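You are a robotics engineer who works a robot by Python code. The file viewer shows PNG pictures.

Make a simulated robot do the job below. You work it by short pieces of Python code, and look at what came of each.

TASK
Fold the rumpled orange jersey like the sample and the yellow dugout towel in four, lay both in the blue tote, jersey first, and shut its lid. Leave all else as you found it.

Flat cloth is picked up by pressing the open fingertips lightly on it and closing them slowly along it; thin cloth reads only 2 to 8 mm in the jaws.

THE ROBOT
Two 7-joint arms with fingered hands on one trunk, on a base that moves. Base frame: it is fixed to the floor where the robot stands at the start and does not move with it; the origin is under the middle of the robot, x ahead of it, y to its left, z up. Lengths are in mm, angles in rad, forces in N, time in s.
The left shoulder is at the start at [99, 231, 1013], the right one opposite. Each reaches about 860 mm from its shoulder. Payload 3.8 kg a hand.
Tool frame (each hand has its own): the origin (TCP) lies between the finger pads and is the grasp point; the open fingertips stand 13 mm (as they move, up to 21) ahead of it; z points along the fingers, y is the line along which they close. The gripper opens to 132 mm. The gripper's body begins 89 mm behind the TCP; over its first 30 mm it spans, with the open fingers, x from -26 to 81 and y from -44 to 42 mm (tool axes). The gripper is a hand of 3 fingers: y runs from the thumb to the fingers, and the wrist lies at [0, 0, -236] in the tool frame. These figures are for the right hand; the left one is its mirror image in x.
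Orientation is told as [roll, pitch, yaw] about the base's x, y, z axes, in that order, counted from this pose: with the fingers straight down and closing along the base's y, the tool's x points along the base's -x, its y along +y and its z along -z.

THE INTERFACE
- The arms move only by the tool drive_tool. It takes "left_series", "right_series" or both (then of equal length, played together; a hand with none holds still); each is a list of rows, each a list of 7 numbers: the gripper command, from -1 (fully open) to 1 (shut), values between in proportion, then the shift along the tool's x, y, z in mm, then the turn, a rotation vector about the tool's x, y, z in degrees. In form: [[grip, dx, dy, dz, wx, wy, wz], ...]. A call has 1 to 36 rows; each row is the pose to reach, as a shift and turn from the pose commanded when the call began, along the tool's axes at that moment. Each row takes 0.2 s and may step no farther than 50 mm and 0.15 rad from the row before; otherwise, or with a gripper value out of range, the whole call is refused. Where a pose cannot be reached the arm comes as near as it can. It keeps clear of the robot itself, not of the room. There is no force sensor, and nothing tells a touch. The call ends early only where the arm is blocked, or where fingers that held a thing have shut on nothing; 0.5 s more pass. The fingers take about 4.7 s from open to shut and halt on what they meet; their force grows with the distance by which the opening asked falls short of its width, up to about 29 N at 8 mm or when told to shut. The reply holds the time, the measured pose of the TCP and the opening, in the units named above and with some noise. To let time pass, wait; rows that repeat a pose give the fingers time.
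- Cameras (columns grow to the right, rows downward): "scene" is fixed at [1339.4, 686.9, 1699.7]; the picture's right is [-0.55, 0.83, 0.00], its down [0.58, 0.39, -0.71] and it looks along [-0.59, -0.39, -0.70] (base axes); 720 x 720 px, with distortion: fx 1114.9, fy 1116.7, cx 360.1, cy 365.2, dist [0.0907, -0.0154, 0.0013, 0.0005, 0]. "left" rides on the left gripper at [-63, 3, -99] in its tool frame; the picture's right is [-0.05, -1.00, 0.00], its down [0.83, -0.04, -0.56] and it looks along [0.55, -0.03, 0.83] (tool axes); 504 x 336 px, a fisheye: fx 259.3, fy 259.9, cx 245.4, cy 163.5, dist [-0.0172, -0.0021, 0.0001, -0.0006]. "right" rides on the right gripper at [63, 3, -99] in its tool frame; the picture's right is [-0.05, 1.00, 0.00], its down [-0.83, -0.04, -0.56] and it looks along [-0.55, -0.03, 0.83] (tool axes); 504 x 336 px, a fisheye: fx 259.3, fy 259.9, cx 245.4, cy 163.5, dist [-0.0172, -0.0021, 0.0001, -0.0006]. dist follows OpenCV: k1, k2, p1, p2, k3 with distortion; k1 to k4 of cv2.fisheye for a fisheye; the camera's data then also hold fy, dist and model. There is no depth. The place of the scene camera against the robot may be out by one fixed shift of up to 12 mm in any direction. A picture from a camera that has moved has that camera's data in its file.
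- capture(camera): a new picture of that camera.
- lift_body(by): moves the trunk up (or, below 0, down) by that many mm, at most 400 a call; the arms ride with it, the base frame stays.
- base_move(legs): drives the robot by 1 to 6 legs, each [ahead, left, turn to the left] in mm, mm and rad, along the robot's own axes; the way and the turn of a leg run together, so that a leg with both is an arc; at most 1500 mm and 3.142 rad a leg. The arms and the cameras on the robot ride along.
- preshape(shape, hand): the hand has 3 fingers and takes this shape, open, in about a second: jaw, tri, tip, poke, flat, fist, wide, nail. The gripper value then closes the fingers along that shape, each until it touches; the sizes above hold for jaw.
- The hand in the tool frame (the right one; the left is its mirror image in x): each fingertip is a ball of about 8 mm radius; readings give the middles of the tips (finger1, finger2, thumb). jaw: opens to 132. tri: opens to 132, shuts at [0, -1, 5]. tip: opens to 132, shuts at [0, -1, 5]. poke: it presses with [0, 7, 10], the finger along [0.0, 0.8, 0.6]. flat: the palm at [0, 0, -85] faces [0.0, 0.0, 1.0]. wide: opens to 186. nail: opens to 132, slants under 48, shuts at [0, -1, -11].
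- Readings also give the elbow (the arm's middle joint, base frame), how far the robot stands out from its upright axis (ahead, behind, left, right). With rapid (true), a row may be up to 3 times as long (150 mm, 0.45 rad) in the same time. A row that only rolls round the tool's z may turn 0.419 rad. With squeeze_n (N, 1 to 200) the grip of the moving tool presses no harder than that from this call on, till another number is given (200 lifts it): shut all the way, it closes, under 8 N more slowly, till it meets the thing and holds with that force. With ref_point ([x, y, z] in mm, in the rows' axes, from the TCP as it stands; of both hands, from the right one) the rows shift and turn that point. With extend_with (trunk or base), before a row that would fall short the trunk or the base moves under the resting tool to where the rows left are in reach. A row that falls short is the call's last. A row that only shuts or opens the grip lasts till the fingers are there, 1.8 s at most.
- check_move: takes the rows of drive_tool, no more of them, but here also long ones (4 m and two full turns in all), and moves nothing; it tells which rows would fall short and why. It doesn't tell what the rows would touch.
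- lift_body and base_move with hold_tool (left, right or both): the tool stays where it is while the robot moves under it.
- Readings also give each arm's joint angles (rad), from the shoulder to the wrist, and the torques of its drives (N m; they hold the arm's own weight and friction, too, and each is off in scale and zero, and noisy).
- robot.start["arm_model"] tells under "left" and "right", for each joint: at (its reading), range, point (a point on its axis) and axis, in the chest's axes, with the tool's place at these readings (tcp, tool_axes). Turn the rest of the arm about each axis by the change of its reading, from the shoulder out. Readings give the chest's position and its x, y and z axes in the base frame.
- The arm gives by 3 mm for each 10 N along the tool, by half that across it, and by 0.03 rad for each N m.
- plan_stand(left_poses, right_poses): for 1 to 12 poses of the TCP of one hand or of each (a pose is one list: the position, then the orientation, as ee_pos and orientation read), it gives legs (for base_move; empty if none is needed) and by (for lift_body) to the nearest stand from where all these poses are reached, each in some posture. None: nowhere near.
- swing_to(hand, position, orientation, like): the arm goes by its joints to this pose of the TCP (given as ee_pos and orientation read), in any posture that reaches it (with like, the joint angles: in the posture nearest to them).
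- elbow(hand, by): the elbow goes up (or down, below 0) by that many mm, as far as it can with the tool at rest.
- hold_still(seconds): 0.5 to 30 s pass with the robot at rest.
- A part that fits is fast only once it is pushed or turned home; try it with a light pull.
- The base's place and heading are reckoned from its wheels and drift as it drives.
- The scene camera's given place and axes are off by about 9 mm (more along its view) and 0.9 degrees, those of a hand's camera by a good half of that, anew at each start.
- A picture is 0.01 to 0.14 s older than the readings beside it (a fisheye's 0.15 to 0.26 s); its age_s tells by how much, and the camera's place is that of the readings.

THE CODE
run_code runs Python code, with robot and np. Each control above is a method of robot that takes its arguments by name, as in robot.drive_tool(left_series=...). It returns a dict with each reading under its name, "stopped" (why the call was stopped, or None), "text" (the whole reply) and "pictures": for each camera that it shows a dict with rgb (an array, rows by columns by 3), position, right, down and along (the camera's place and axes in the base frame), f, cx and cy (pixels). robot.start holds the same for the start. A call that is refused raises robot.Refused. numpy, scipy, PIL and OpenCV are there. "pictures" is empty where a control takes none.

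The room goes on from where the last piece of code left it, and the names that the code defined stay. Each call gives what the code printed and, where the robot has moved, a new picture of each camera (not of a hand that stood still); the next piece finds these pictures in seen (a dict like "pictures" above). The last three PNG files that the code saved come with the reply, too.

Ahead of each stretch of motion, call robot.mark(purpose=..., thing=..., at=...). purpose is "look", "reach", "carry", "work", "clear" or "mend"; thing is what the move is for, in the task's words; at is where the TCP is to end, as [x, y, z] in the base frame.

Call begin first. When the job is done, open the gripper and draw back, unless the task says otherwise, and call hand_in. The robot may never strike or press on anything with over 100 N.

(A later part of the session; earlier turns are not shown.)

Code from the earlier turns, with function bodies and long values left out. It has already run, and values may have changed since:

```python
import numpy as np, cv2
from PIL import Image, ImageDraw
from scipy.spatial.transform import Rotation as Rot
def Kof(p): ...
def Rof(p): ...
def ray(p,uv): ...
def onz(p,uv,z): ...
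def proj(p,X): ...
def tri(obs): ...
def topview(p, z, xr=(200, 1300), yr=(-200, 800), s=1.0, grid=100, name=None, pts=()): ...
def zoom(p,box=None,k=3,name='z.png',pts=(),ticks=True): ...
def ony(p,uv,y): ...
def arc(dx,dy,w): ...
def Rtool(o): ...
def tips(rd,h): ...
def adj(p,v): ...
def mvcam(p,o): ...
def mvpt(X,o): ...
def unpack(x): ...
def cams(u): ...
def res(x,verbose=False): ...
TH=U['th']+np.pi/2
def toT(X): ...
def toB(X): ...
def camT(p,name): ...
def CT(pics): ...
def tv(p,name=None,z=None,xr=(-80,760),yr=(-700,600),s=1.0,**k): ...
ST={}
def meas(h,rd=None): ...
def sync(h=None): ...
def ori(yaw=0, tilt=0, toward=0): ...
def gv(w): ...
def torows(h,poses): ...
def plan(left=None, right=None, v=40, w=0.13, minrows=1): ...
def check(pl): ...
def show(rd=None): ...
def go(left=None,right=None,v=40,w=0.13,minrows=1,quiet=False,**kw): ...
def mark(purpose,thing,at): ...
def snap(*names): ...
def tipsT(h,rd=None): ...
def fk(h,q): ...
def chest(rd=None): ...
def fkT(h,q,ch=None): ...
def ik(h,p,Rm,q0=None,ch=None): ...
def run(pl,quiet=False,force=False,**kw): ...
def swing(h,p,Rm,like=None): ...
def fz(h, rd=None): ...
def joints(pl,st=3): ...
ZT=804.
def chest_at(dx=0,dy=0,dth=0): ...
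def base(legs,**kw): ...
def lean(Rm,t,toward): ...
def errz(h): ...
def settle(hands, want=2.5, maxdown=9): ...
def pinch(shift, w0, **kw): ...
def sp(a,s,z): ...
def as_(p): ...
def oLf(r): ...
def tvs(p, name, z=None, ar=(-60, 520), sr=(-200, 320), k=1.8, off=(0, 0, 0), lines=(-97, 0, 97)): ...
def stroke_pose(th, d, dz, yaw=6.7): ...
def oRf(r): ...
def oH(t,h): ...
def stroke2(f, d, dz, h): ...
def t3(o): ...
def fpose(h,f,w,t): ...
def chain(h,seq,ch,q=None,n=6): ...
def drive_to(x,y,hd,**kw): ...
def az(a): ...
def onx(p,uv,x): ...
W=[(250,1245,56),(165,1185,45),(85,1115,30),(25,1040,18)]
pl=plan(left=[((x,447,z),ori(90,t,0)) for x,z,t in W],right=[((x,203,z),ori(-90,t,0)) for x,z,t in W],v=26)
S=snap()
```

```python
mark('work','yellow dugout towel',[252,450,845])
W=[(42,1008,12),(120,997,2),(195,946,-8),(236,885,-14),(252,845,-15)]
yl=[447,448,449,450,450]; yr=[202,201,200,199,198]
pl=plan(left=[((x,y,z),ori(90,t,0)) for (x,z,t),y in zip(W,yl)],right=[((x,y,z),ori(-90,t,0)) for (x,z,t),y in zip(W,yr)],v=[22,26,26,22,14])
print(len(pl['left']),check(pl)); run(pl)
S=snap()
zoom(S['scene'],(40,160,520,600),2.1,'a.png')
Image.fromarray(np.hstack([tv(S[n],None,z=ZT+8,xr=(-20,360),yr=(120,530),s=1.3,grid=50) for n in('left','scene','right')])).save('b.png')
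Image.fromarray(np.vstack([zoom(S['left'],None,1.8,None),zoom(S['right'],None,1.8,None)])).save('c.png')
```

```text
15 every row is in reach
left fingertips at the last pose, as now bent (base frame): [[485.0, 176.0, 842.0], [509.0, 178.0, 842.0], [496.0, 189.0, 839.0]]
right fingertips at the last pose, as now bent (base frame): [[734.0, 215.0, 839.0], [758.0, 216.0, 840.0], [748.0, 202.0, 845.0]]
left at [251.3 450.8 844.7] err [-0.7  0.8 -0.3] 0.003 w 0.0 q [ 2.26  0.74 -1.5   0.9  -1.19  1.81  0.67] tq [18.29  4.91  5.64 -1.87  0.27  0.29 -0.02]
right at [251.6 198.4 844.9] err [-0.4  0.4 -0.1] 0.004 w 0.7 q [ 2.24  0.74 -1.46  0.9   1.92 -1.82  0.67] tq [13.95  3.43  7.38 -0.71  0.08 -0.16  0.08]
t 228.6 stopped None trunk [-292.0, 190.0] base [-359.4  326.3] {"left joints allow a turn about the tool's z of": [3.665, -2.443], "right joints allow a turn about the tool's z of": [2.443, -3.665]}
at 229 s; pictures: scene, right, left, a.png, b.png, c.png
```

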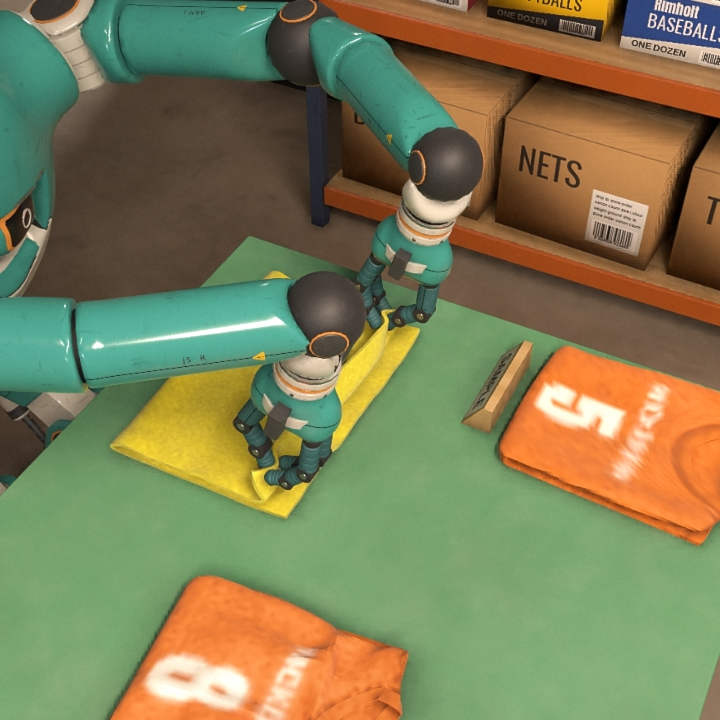

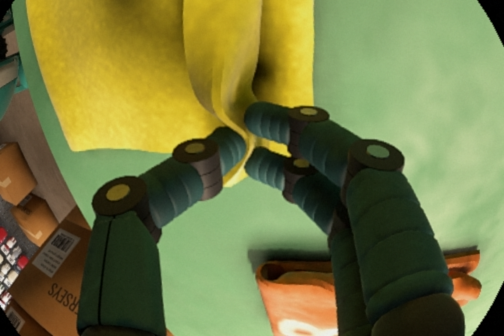

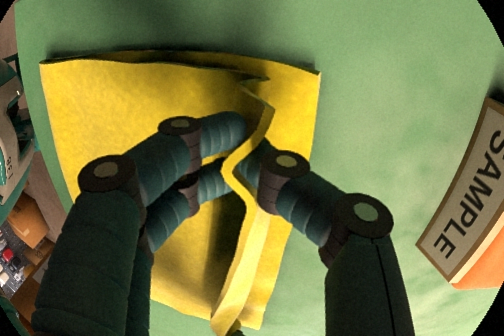

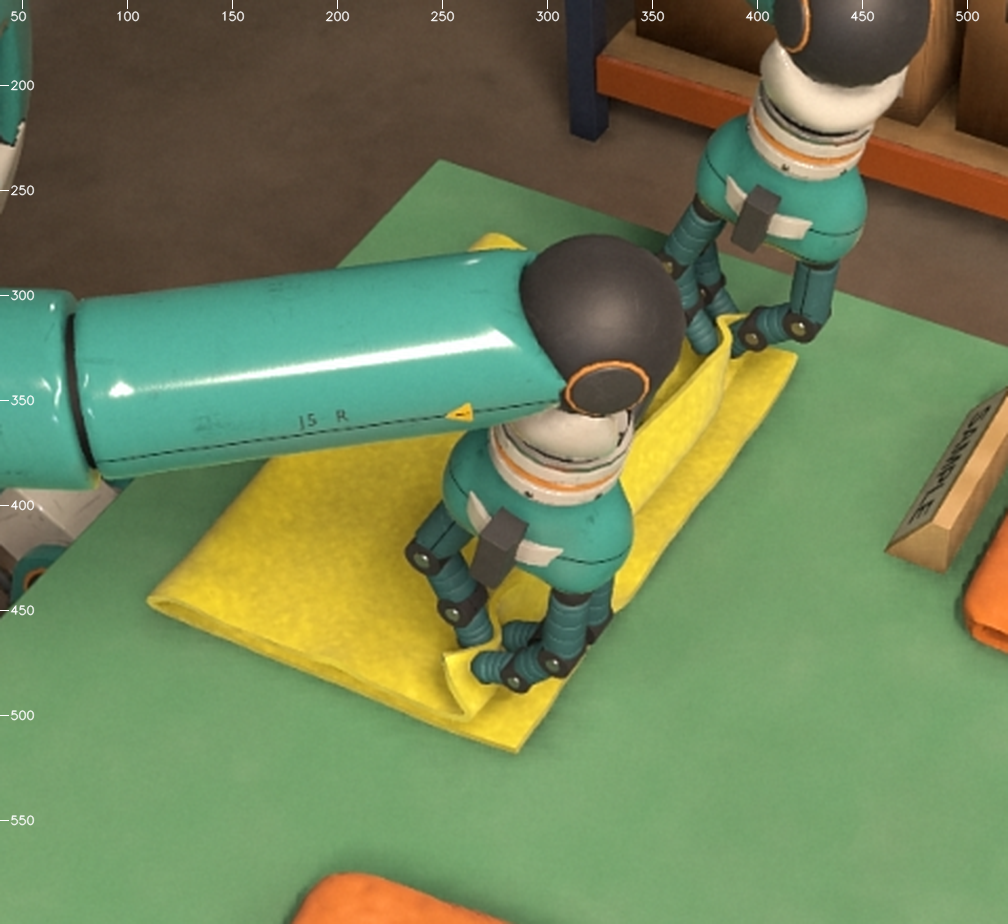

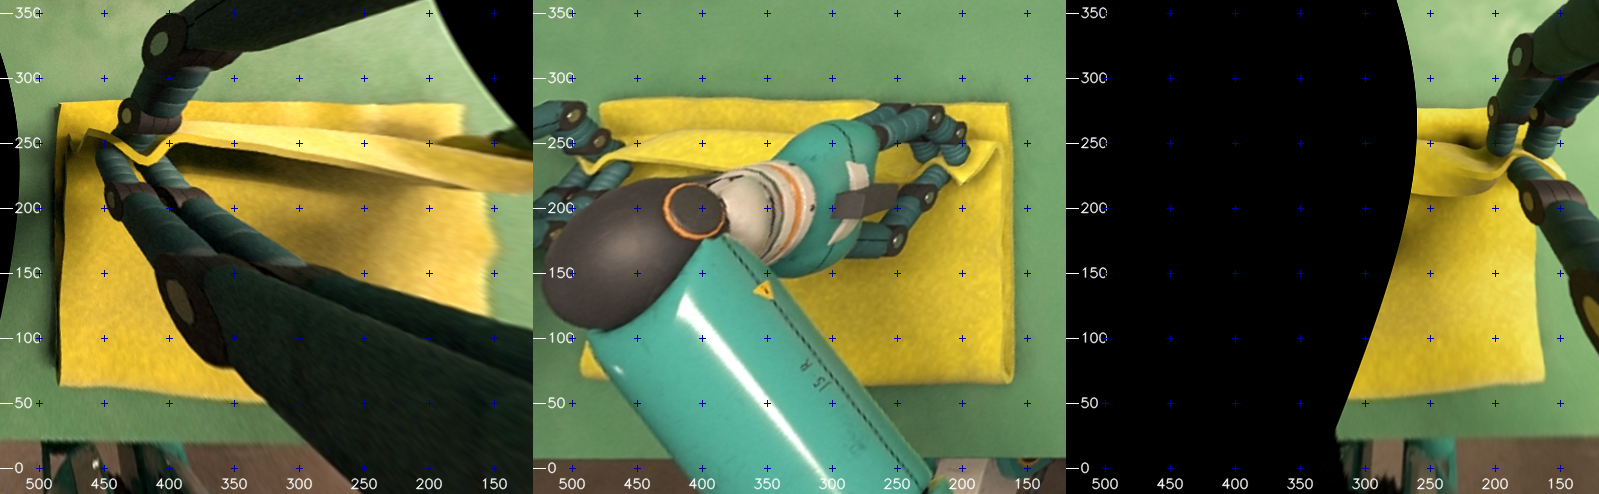

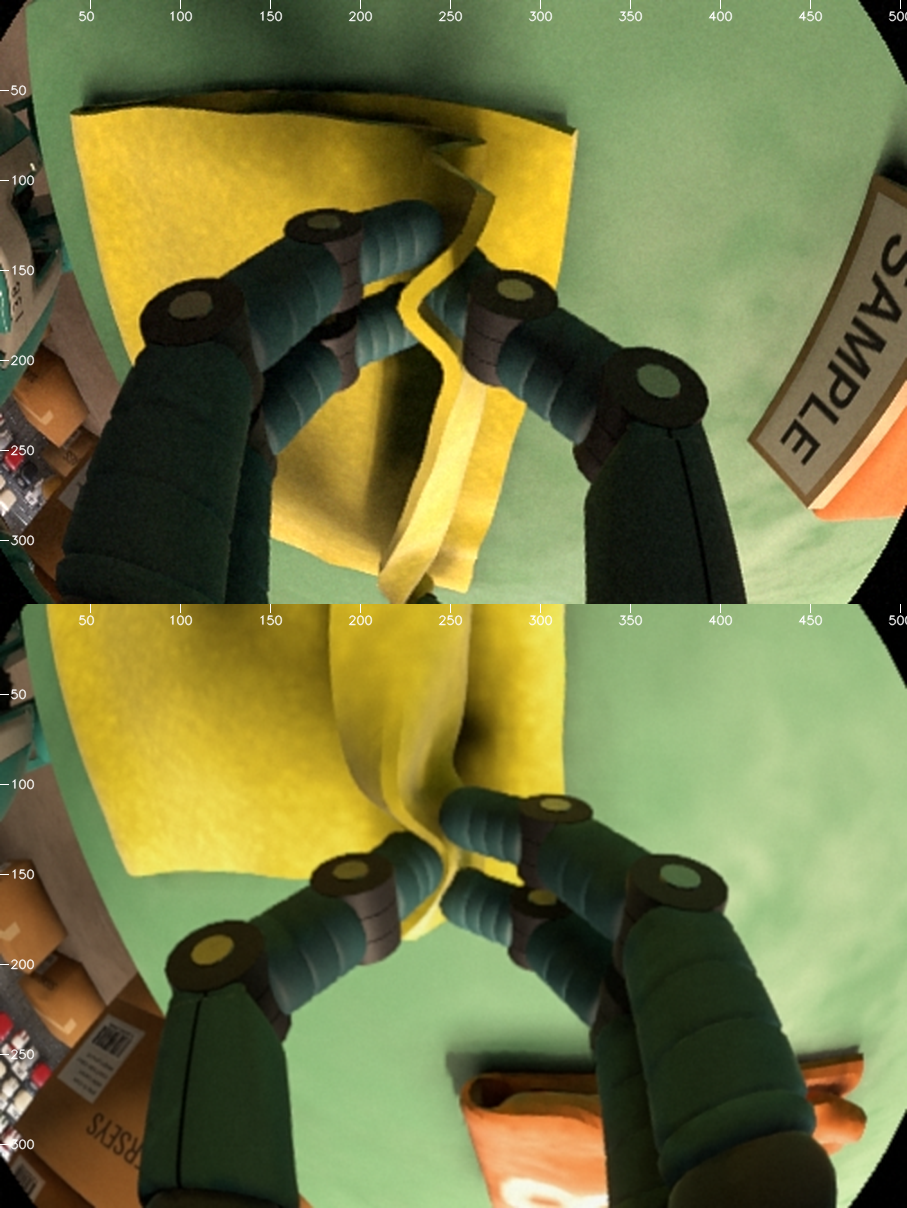

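```python
zoom(S['scene'],(220,440,310,530),10,'a.png')
zoom(S['left'],(190,40,330,160),7,'b.png')
zoom(S['scene'],(340,280,430,370),10,'c.png')
print('R corner',tri([(S['scene'],(251,470)),(S['right'],(224,187))]))
print('R bend',[onz(S['scene'],(262,502),z).round(0).tolist() for z in (812,816,822)],'lower corner',onz(S['scene'],(286,516),808))
print('L corner',tri([(S['scene'],(396,309)),(S['left'],(274,107))]))
print('L bend',[onz(S['left'],(268,78),z).round(0).tolist() for z in (812,816,822)],[onz(S['left'],(240,82),z).round(0).tolist() for z in (822,830,838)],'lower corner',onz(S['left'],(320,72),808),onz(S['scene'],(419,328),808))
print('fold',onz(S['left'],(40,61),812),onz(S['scene'],(110,446),812),onz(S['right'],(71,150),812))
```

```text
R corner (array([237.2, 176.4, 849.1]), [1.2, 1.2])
R bend [[249.0, 171.0, 812.0], [251.0, 169.0, 816.0], [254.0, 165.0, 822.0]] lower corner [278.  169.6 808. ]
L corner (array([258.6, 470.8, 837.9]), [5.7, 5.7])
L bend [[256.0, 477.0, 812.0], [257.0, 478.0, 816.0], [258.0, 480.0, 822.0]] [[245.0, 476.0, 822.0], [247.0, 479.0, 830.0], [250.0, 481.0, 838.0]] lower corner [280.8 483.6 808. ] [277.4 483.2 808. ]
fold [ 66.7 486.  812. ] [ 66.6 162.5 812. ] [ 67.2 162.1 812. ]
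at 229 s; pictures: a.png, b.png, c.png
```

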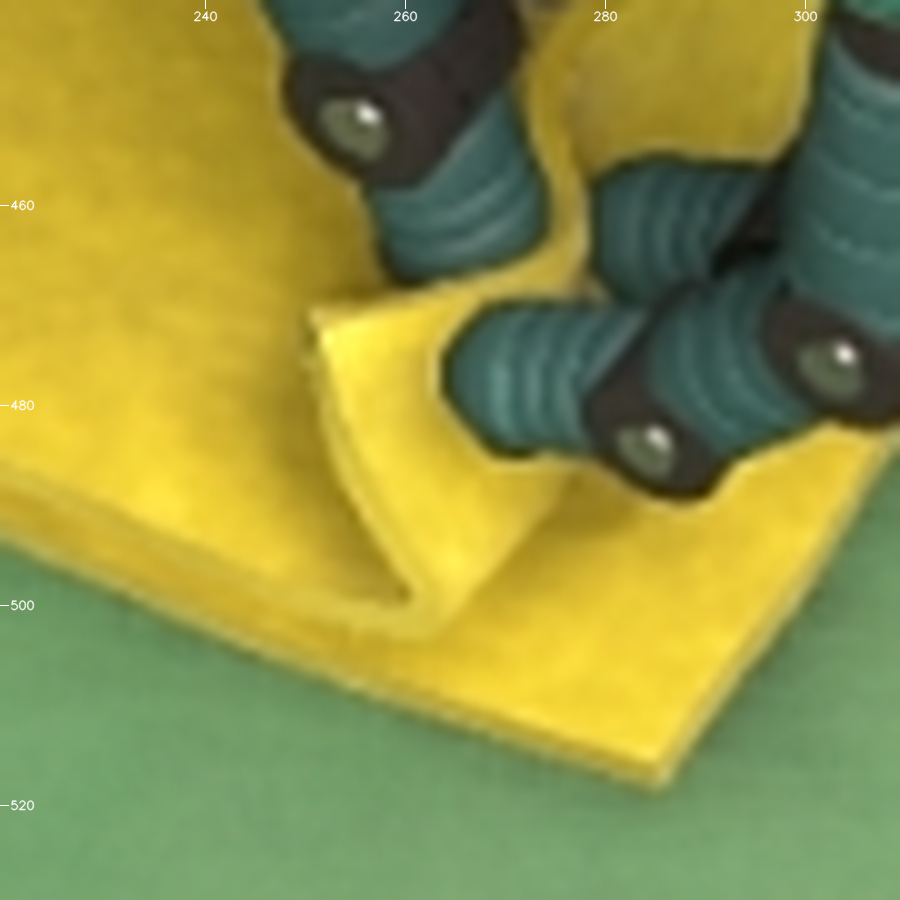

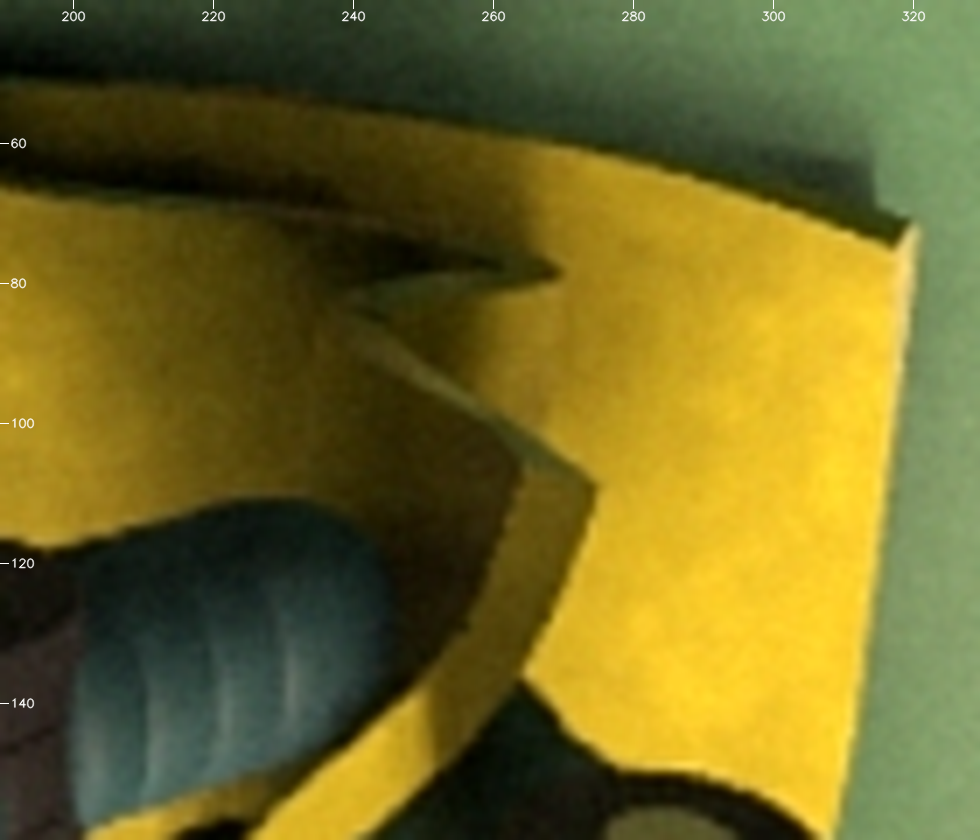

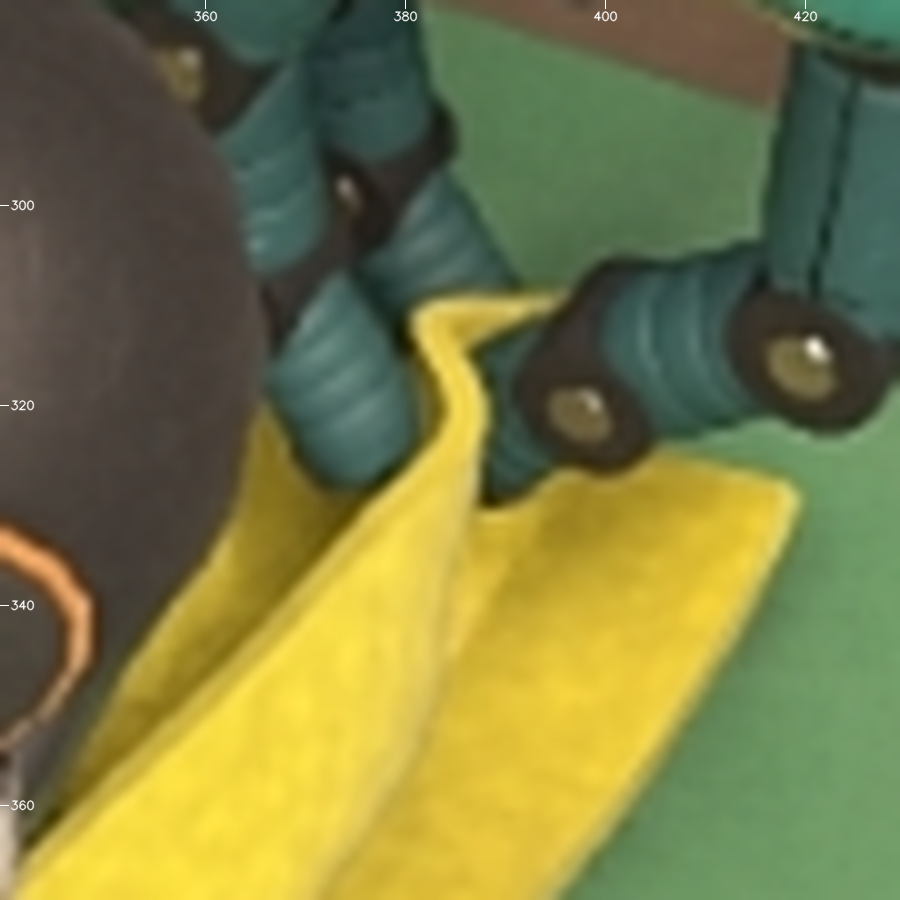

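```python
mark('mend','yellow dugout towel',[232,450,850])
W=[(215,895,-10),(130,968,0),(48,1000,8),(100,985,2),(168,930,-8),(212,878,-14),(232,850,-15)]
yl=[450,450,450,451,452,452,452]; yr=[198,198,198,198,197,197,197]
pl=plan(left=[((x,y,z),ori(90,t,0)) for (x,z,t),y in zip(W,yl)],right=[((x,y,z),ori(-90,t,0)) for (x,z,t),y in zip(W,yr)],v=[28,32,28,24,26,22,14])
print(len(pl['left']),check(pl)); run(pl)
S=snap()
zoom(S['scene'],(40,160,520,600),2.1,'a.png')
Image.fromarray(np.hstack([tv(S[n],None,z=ZT+8,xr=(-20,360),yr=(120,530),s=1.3,grid=50) for n in('left','scene','right')])).save('b.png')
Image.fromarray(np.vstack([zoom(S['left'],None,1.8,None),zoom(S['right'],None,1.8,None)])).save('c.png')
```

```text
21 every row is in reach
left fingertips at the last pose, as now bent (base frame): [[485.0, 156.0, 847.0], [509.0, 158.0, 847.0], [496.0, 169.0, 844.0]]
right fingertips at the last pose, as now bent (base frame): [[737.0, 195.0, 844.0], [761.0, 197.0, 845.0], [751.0, 182.0, 850.0]]
left at [231.4 452.6 849.9] err [-0.6  0.6 -0.1] 0.01 w 0.0 q [ 2.26  0.83 -1.48  1.08 -1.18  1.78  0.76] tq [17.95  5.16  6.35 -1.37  0.09  0.09  0.06]
right at [231.6 197.6 850.3] err [-0.4  0.6  0.3] 0.006 w 0.7 q [ 2.24  0.81 -1.43  1.06  1.93 -1.81  0.77] tq [13.2   3.98  8.23 -0.61  0.04 -0.04  0.08]
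t 233.5 stopped None trunk [-292.0, 190.0] base [-359.4  326.3] {"left joints allow a turn about the tool's z of": [3.665, -2.269], "right joints allow a turn about the tool's z of": [2.269, -3.665]}
at 234 s; pictures: scene, right, left, a.png, b.png, c.png
```

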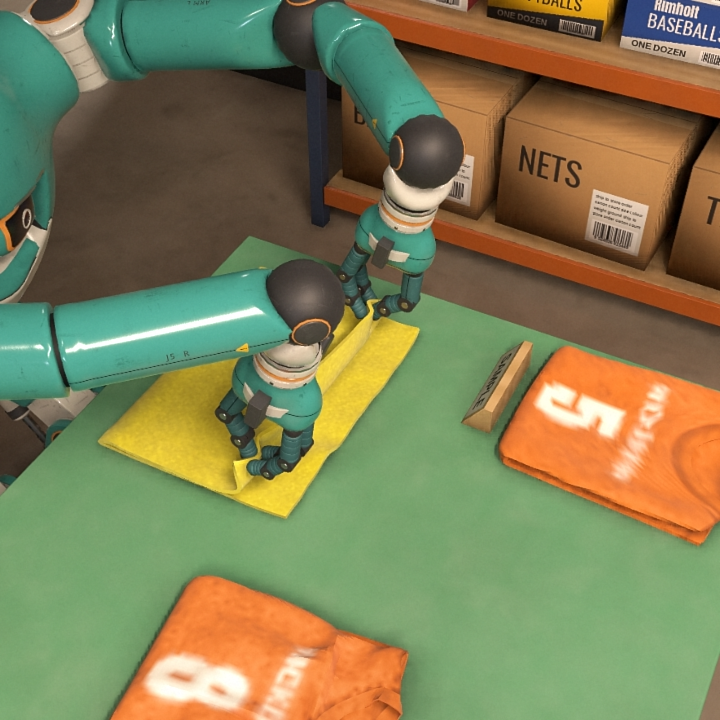

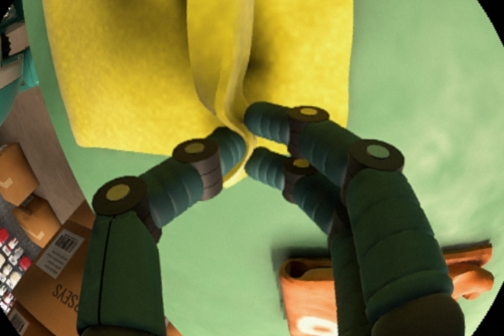

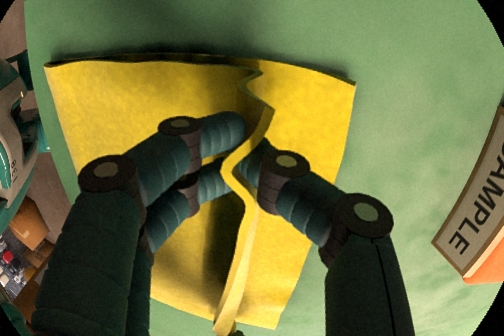

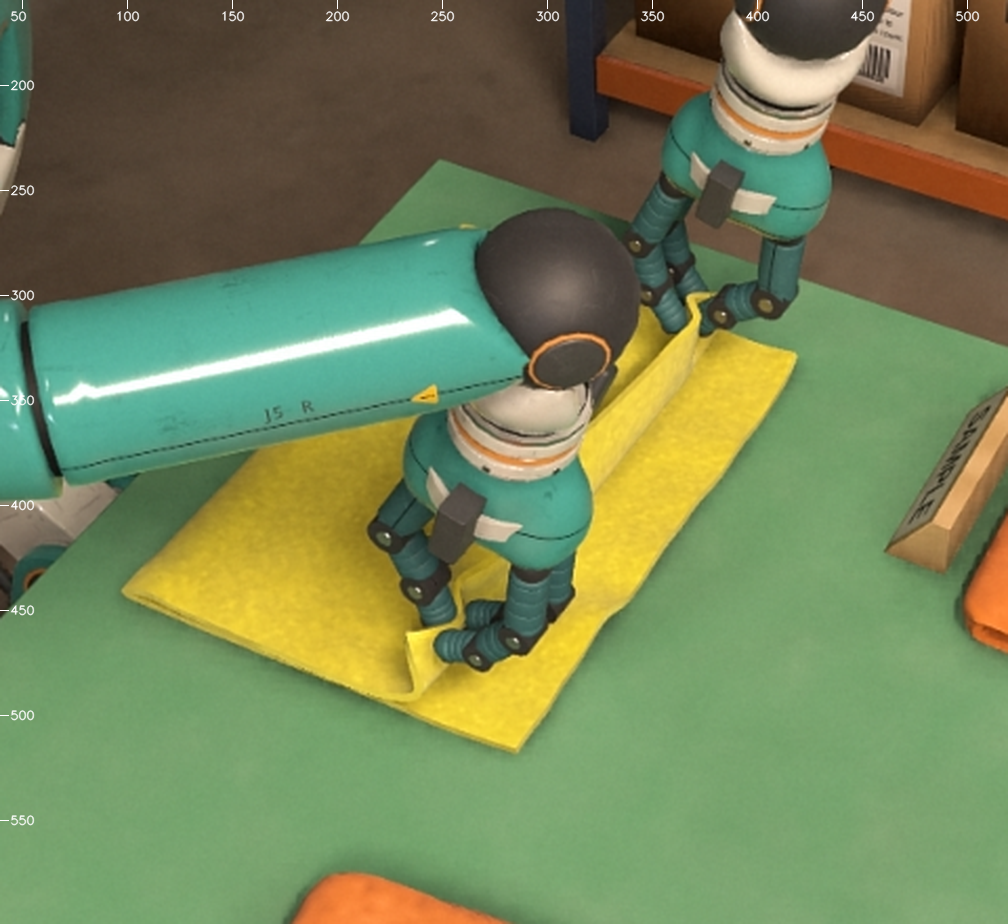

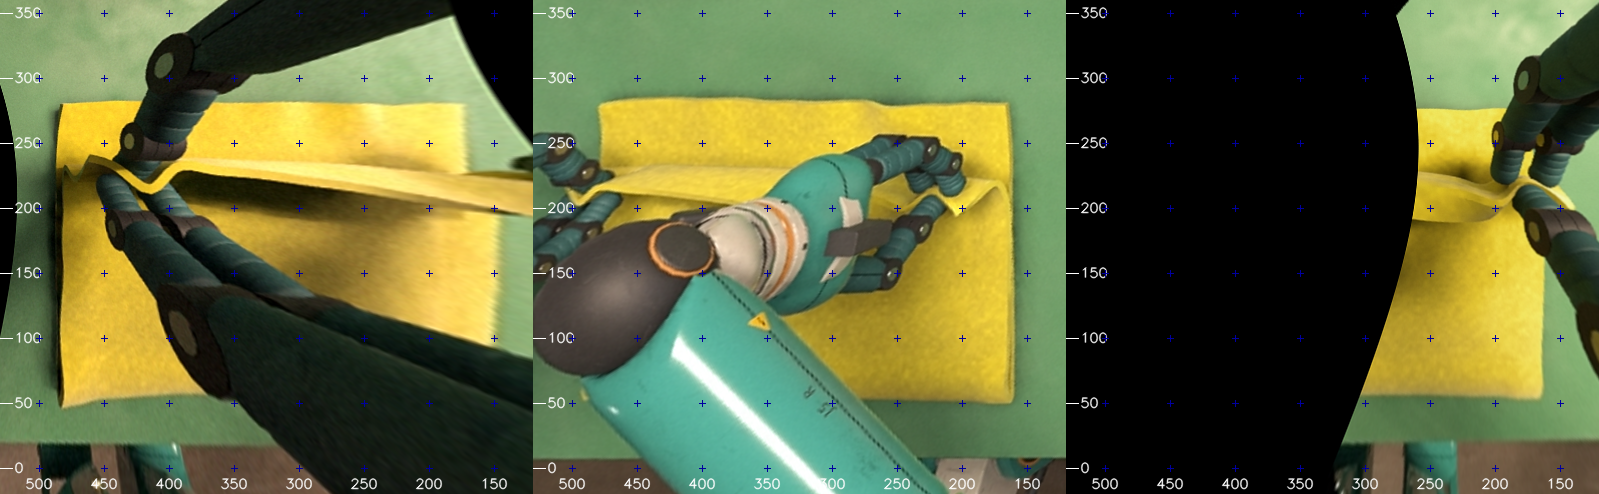

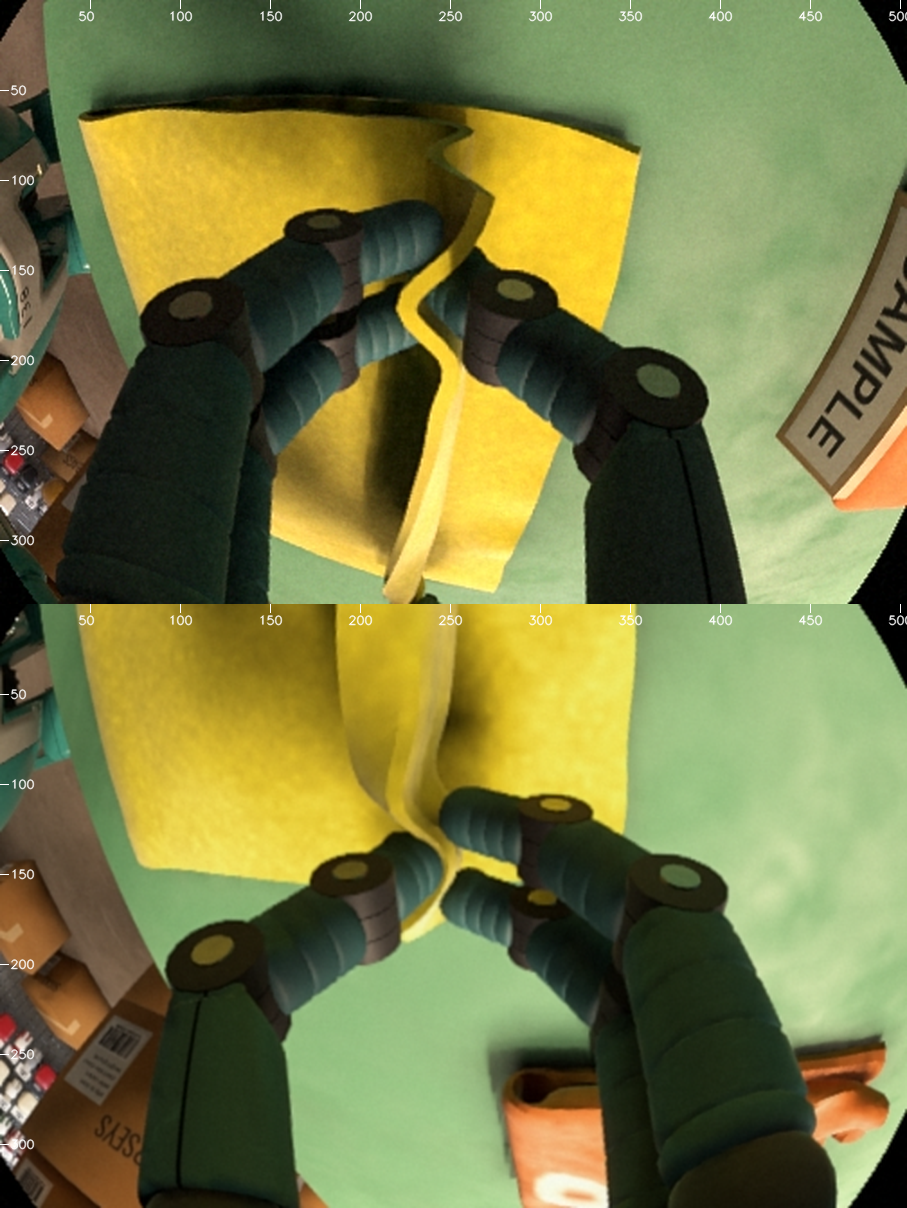

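```python
mark('work','yellow dugout towel',[256,452,832])
go(left=[((255,453,832),ori(90,-15,0))],right=[((257,196,832),ori(-90,-15,0))],v=9,quiet=True)
pl={}
for h,y,yaw,x0 in(('left',453,90,255),('right',196,-90,257)):
    pl[h]=[(np.array([x0+w/2+dx,y,832+dz]),ori(yaw,t,0),gv(w)) for w,dx,dz,t in [(6,0,0,-14),(12,0,0,-12),(17,1,0,-10),(23,3,0,-8),(28,7,-1,-6),(32,11,-2,-4),(32,14,-2,-2)]]
run(pl)
S=snap()
zoom(S['scene'],(40,160,520,600),2.1,'a.png')
Image.fromarray(np.hstack([tv(S[n],None,z=ZT+8,xr=(-20,360),yr=(120,530),s=1.3,grid=50) for n in('left','scene','right')])).save('b.png')
Image.fromarray(np.vstack([zoom(S['left'],None,1.8,None),zoom(S['right'],None,1.8,None)])).save('c.png')
```

```text
left at [285.6 453.7 830.4] err [0.6 0.7 0.4] 0.003 w 30.7 q [ 2.25  0.83 -1.5   1.07 -1.32  1.59  0.74] tq [17.45  4.98  6.63 -1.6   0.09 -0.03  0.06]
right at [286.9 197.  830.5] err [-0.1  1.   0.5] 0.002 w 32.0 q [ 2.24  0.81 -1.47  1.05  1.8  -1.61  0.73] tq [14.02  3.19  8.34 -1.35  0.1   0.01  0.05]
t 236.8 stopped None trunk [-292.0, 190.0] base [-359.4  326.3] {"left joints allow a turn about the tool's z of": [3.665, -2.269], "right joints allow a turn about the tool's z of": [2.269, -3.665]}
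at 237 s; pictures: scene, right, left, a.png, b.png, c.png
```

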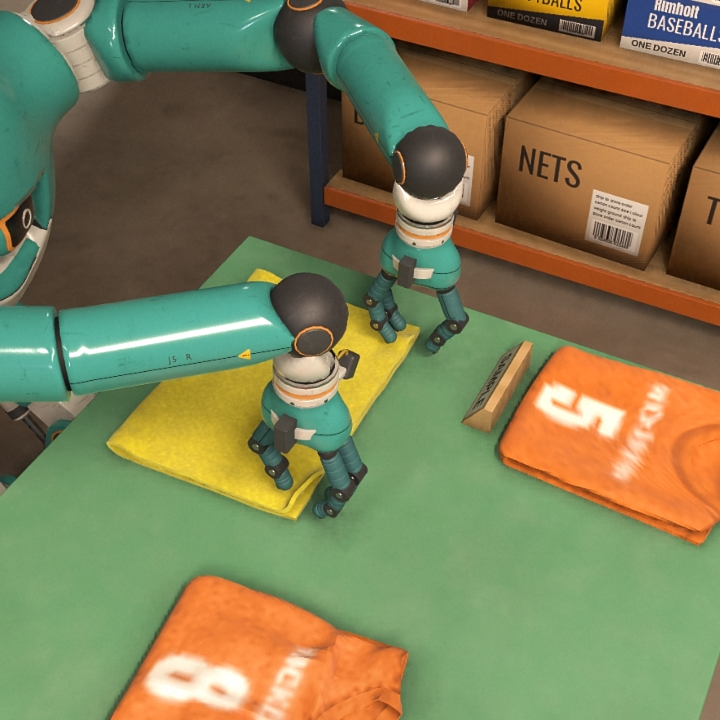

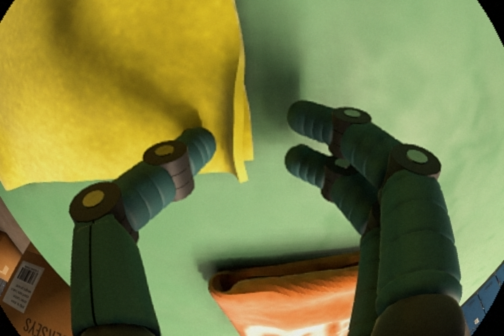

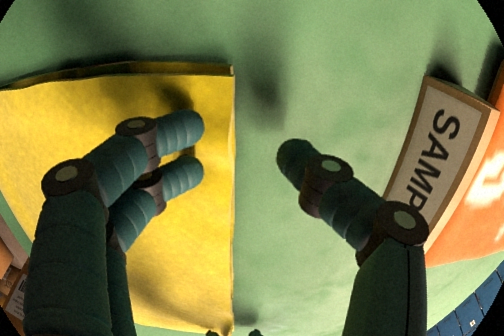

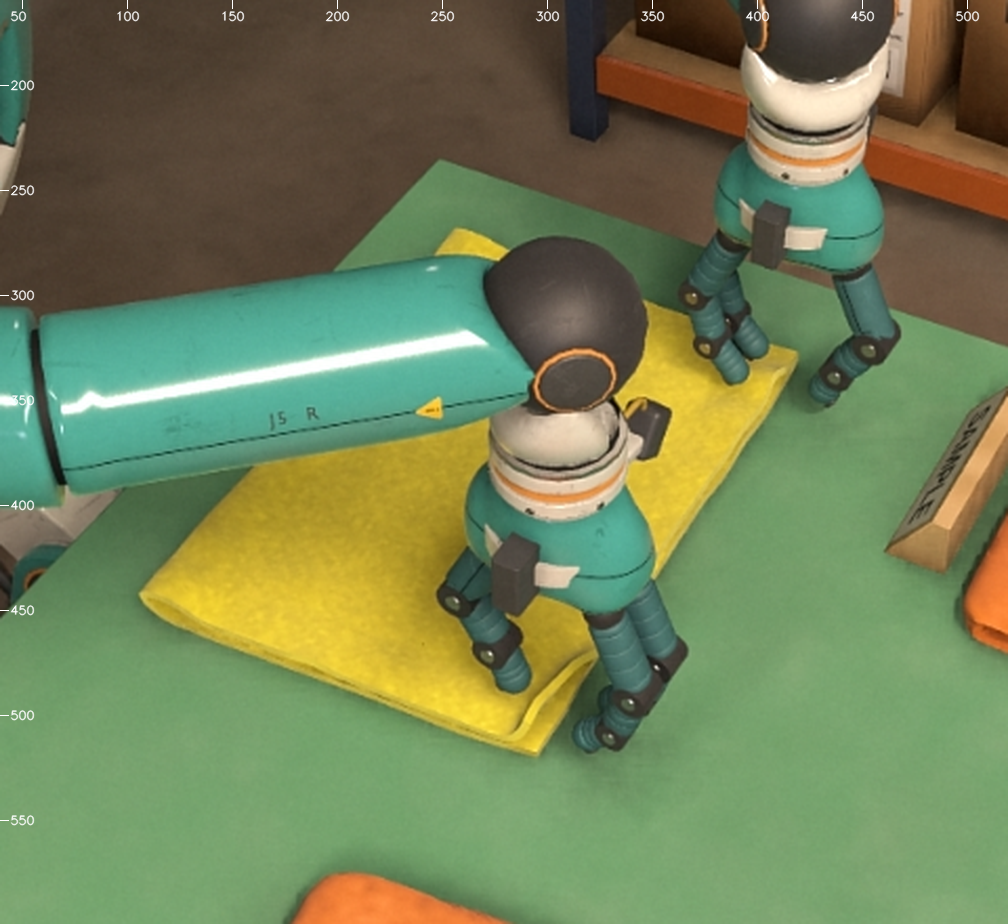

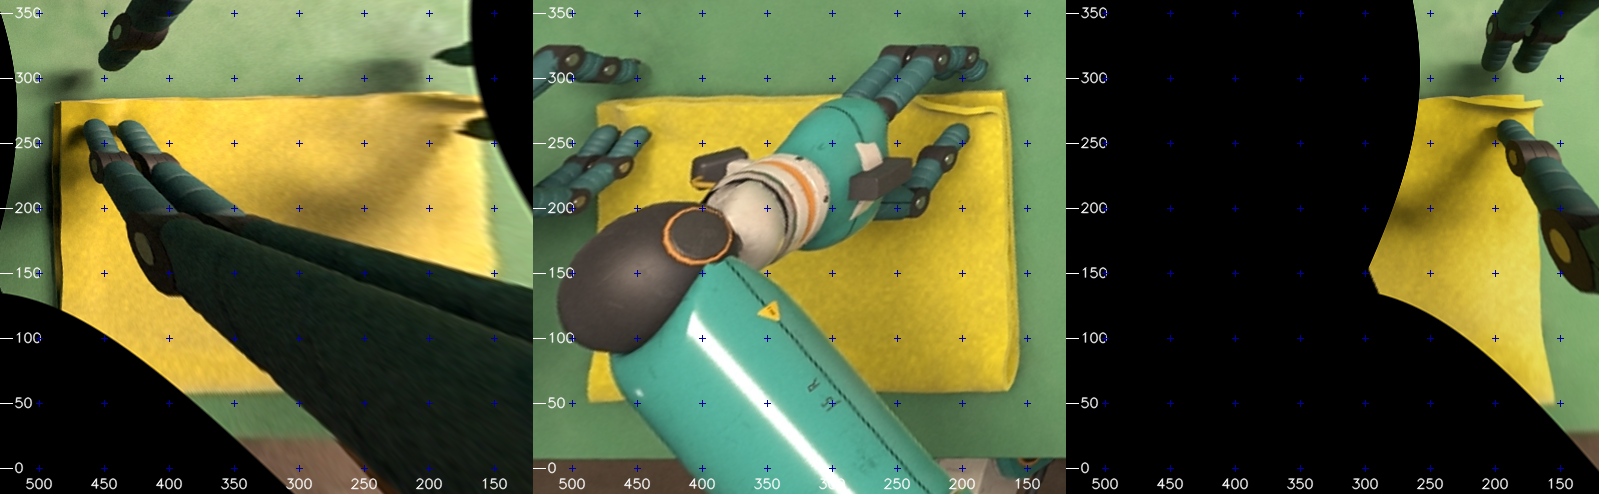

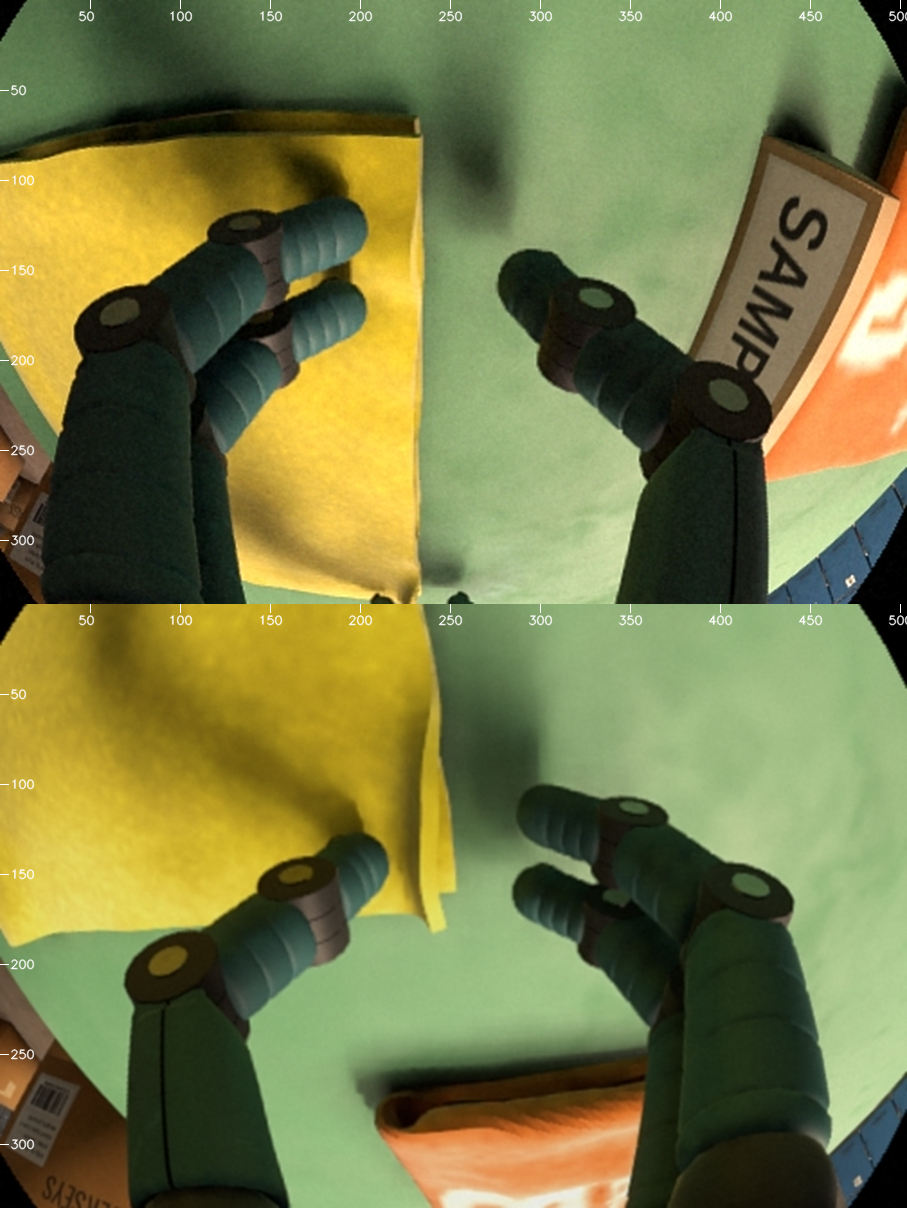

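```python
b=ST['r']['robot x, y, heading']; bp=toT([b[0],b[1],0])[:2]; h0=b[2]-TH
def chest_to(x,y,hd):
    b=ST['r']['robot x, y, heading']; bp=toT([b[0],b[1],0])[:2]; h0=b[2]-TH
    return chest_at(x-bp[0],y-bp[1],hd-h0)
for bx,by,hd in [(-270,290,0),(-280,300,-0.2),(-260,280,-0.1)]:
    ch=chest_to(bx,by,hd); print('---',bx,by,hd)
    L=[((300,430,930),ori(45)),((260,470,820),ori(0)),((260,330,975),ori(0)),((260,190,835),ori(0,12,90))]
    Rr=[((200,300,930),ori(-45)),((82,470,820),ori(0)),((82,330,975),ori(0)),((82,190,835),ori(0,12,90))]
    chain('left',L,ch); chain('right',Rr,ch)
```

```text
--- -270 290 0
left [260 470 820] [2.13, 1.22, -1.37, 1.79, -1.39, 1.55, -0.52] 0.0
left [260 330 975] [2.46, 0.83, -1.3, 1.4, -1.22, 1.81, -0.4] 0.0
left [260 190 835] [2.39, 0.26, -1.48, 0.97, -1.38, 1.74, -0.36] 0.0
right [ 82 470 820] [2.38, 0.23, -1.35, 1.54, 1.76, -1.53, 0.25] 0.0
right [ 82 330 975] [2.5, 0.68, -1.11, 1.84, 2.05, -1.77, 0.24] 0.0
right [ 82 190 835] [2.01, 1.28, -1.07, 2.43, 1.81, -1.42, 0.07] 0.0
--- -280 300 -0.2
left [260 470 820] [2.1, 1.51, -1.4, 1.94, -1.36, 1.52, -0.47] 0.0
left [260 330 975] [2.44, 1.1, -1.32, 1.58, -1.19, 1.82, -0.29] 0.0
left [260 190 835] [2.34, 0.55, -1.49, 1.23, -1.36, 1.73, -0.2] 0.0
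right [ 82 470 820] [2.43, 0.04, -1.33, 1.34, 1.76, -1.54, 0.05] 0.0
right [ 82 330 975] [2.53, 0.49, -1.11, 1.65, 2.0, -1.78, 0.05] 0.0
right [ 82 190 835] [2.05, 1.02, -1.1, 2.22, 1.77, -1.47, -0.09] 0.0
--- -260 280 -0.1
left [260 470 820] [2.11, 1.43, -1.38, 1.94, -1.37, 1.53, -0.49] 0.0
left [260 330 975] [2.45, 1.02, -1.3, 1.59, -1.18, 1.81, -0.31] 0.0
left [260 190 835] [2.36, 0.47, -1.48, 1.25, -1.35, 1.73, -0.2] 0.0
right [ 82 470 820] [2.42, 0.09, -1.34, 1.42, 1.77, -1.53, 0.18] 0.0
right [ 82 330 975] [2.53, 0.54, -1.1, 1.75, 2.03, -1.77, 0.2] 0.0
right [ 82 190 835] [2.04, 1.09, -1.08, 2.36, 1.78, -1.45, 0.08] 0.0
at 237 s; pictures: none, as the robot has not moved
```

```python
def pre(p,Rm,x,y,hd):
    # pose now that becomes (p,Rm) after driving to the stand (x,y,hd)
    b=ST['r']['robot x, y, heading']; bp=np.r_[toT([b[0],b[1],0])[:2],0]; h0=b[2]-TH
    Rz=Rot.from_euler('z',h0-hd).as_matrix()
    return bp+Rz@(np.array(p,float)-[x,y,0]),Rz@Rm
ST2=(-275,290,-0.05)
pL,RL=pre((258,472,890),ori(0),*ST2); pR,RR=pre((80,474,890),ori(0),*ST2)
print(pL,pR)
mark('reach','yellow dugout towel',[258,472,890])
pl=plan(left=[((285,455,865),ori(86,-2,0),gv(36)),((245,495,895),ori(45)),(pL,RL)],
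        right=[((286,199,865),ori(-86,-2,0),gv(36)),((140,340,905),ori(-45)),(pR,RR)],v=[25,45,45])
print(len(pl['left']),check(pl)); joints(pl,4)
```

```text
[164.5 533.1 890. ] [-13.4 526.8 890. ]
14 every row is in reach
left fingertips at the last pose, as now bent (base frame): [[398.0, 96.0, 885.0], [402.0, 73.0, 884.0], [448.0, 92.0, 886.0]]
right fingertips at the last pose, as now bent (base frame): [[427.0, -104.0, 885.0], [424.0, -80.0, 885.0], [474.0, -84.0, 886.0]]
left [274.2 468.9 884.9] [2.32, 0.89, -1.46, 1.13, -1.32, 1.69, 0.37] 0.0
left [238.4 499.5 895. ] [2.3, 1.07, -1.41, 1.39, -1.32, 1.69, -0.02] 0.0
left [192.5 522.7 893.3] [2.27, 1.22, -1.36, 1.63, -1.3, 1.69, -0.37] 0.0
left [164.5 533.1 890. ] [2.25, 1.3, -1.33, 1.77, -1.29, 1.68, -0.53] 0.0
right [241.  242.5 890.8] [2.34, 0.82, -1.41, 1.24, 1.83, -1.69, 0.55] 0.0
right [122.6 359.  905. ] [2.41, 0.68, -1.33, 1.55, 1.88, -1.66, 0.54] 0.0
right [ 30.4 468.7 899.8] [2.47, 0.38, -1.28, 1.51, 1.88, -1.64, 0.32] 0.0
right [-13.4 526.8 890. ] [2.51, 0.19, -1.26, 1.4, 1.86, -1.63, 0.16] 0.0
at 237 s; pictures: scene
```

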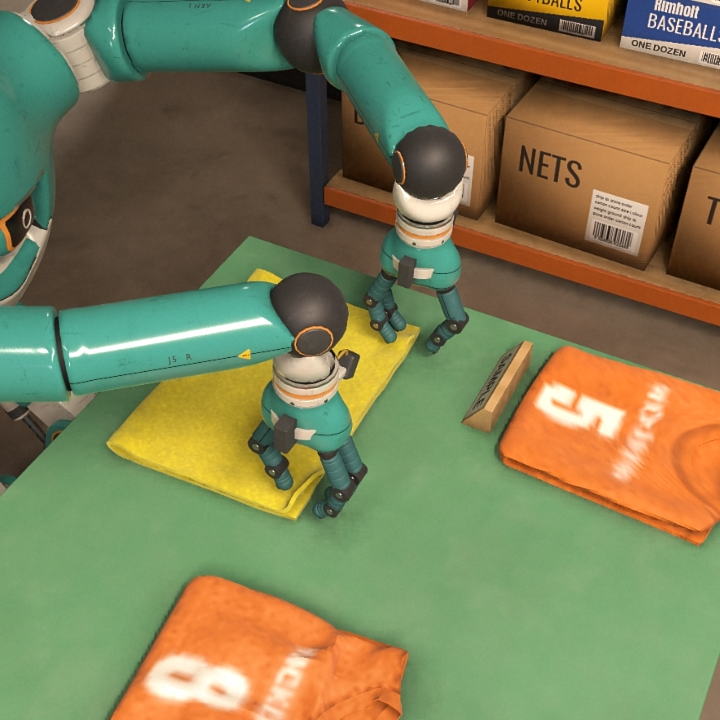

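```python
run(pl,quiet=True)
drive_to(*ST2)
S=snap()
zoom(S['scene'],(40,100,520,600),2,'a.png')
Image.fromarray(np.hstack([tv(S[n],None,z=ZT+8,xr=(-20,360),yr=(120,560),s=1.2,grid=50) for n in('left','scene','right')])).save('b.png')
Image.fromarray(np.vstack([zoom(S['left'],None,1.8,None),zoom(S['right'],None,1.8,None)])).save('c.png')
```

```text
left at [257.1 471.5 889.9] err [0. 0. 0.] 0.0 w 34.6 q [ 2.24  1.3  -1.33  1.77 -1.29  1.67 -0.53] tq [13.25  3.44  7.16 -2.05  0.01 -0.01  0.  ]
right at [ 78.5 474.1 890.2] err [0. 0. 0.] 0.0 w 35.6 q [ 2.5   0.18 -1.26  1.4   1.86 -1.64  0.16] tq [10.6   5.95  9.08 -1.53 -0.01  0.12  0.06]
t 241.6 stopped None trunk [-292.0, 189.0] base [-276.1  292.2] {}
heading T -0.051
at 242 s; pictures: scene, right, left, a.png, b.png, c.png
```

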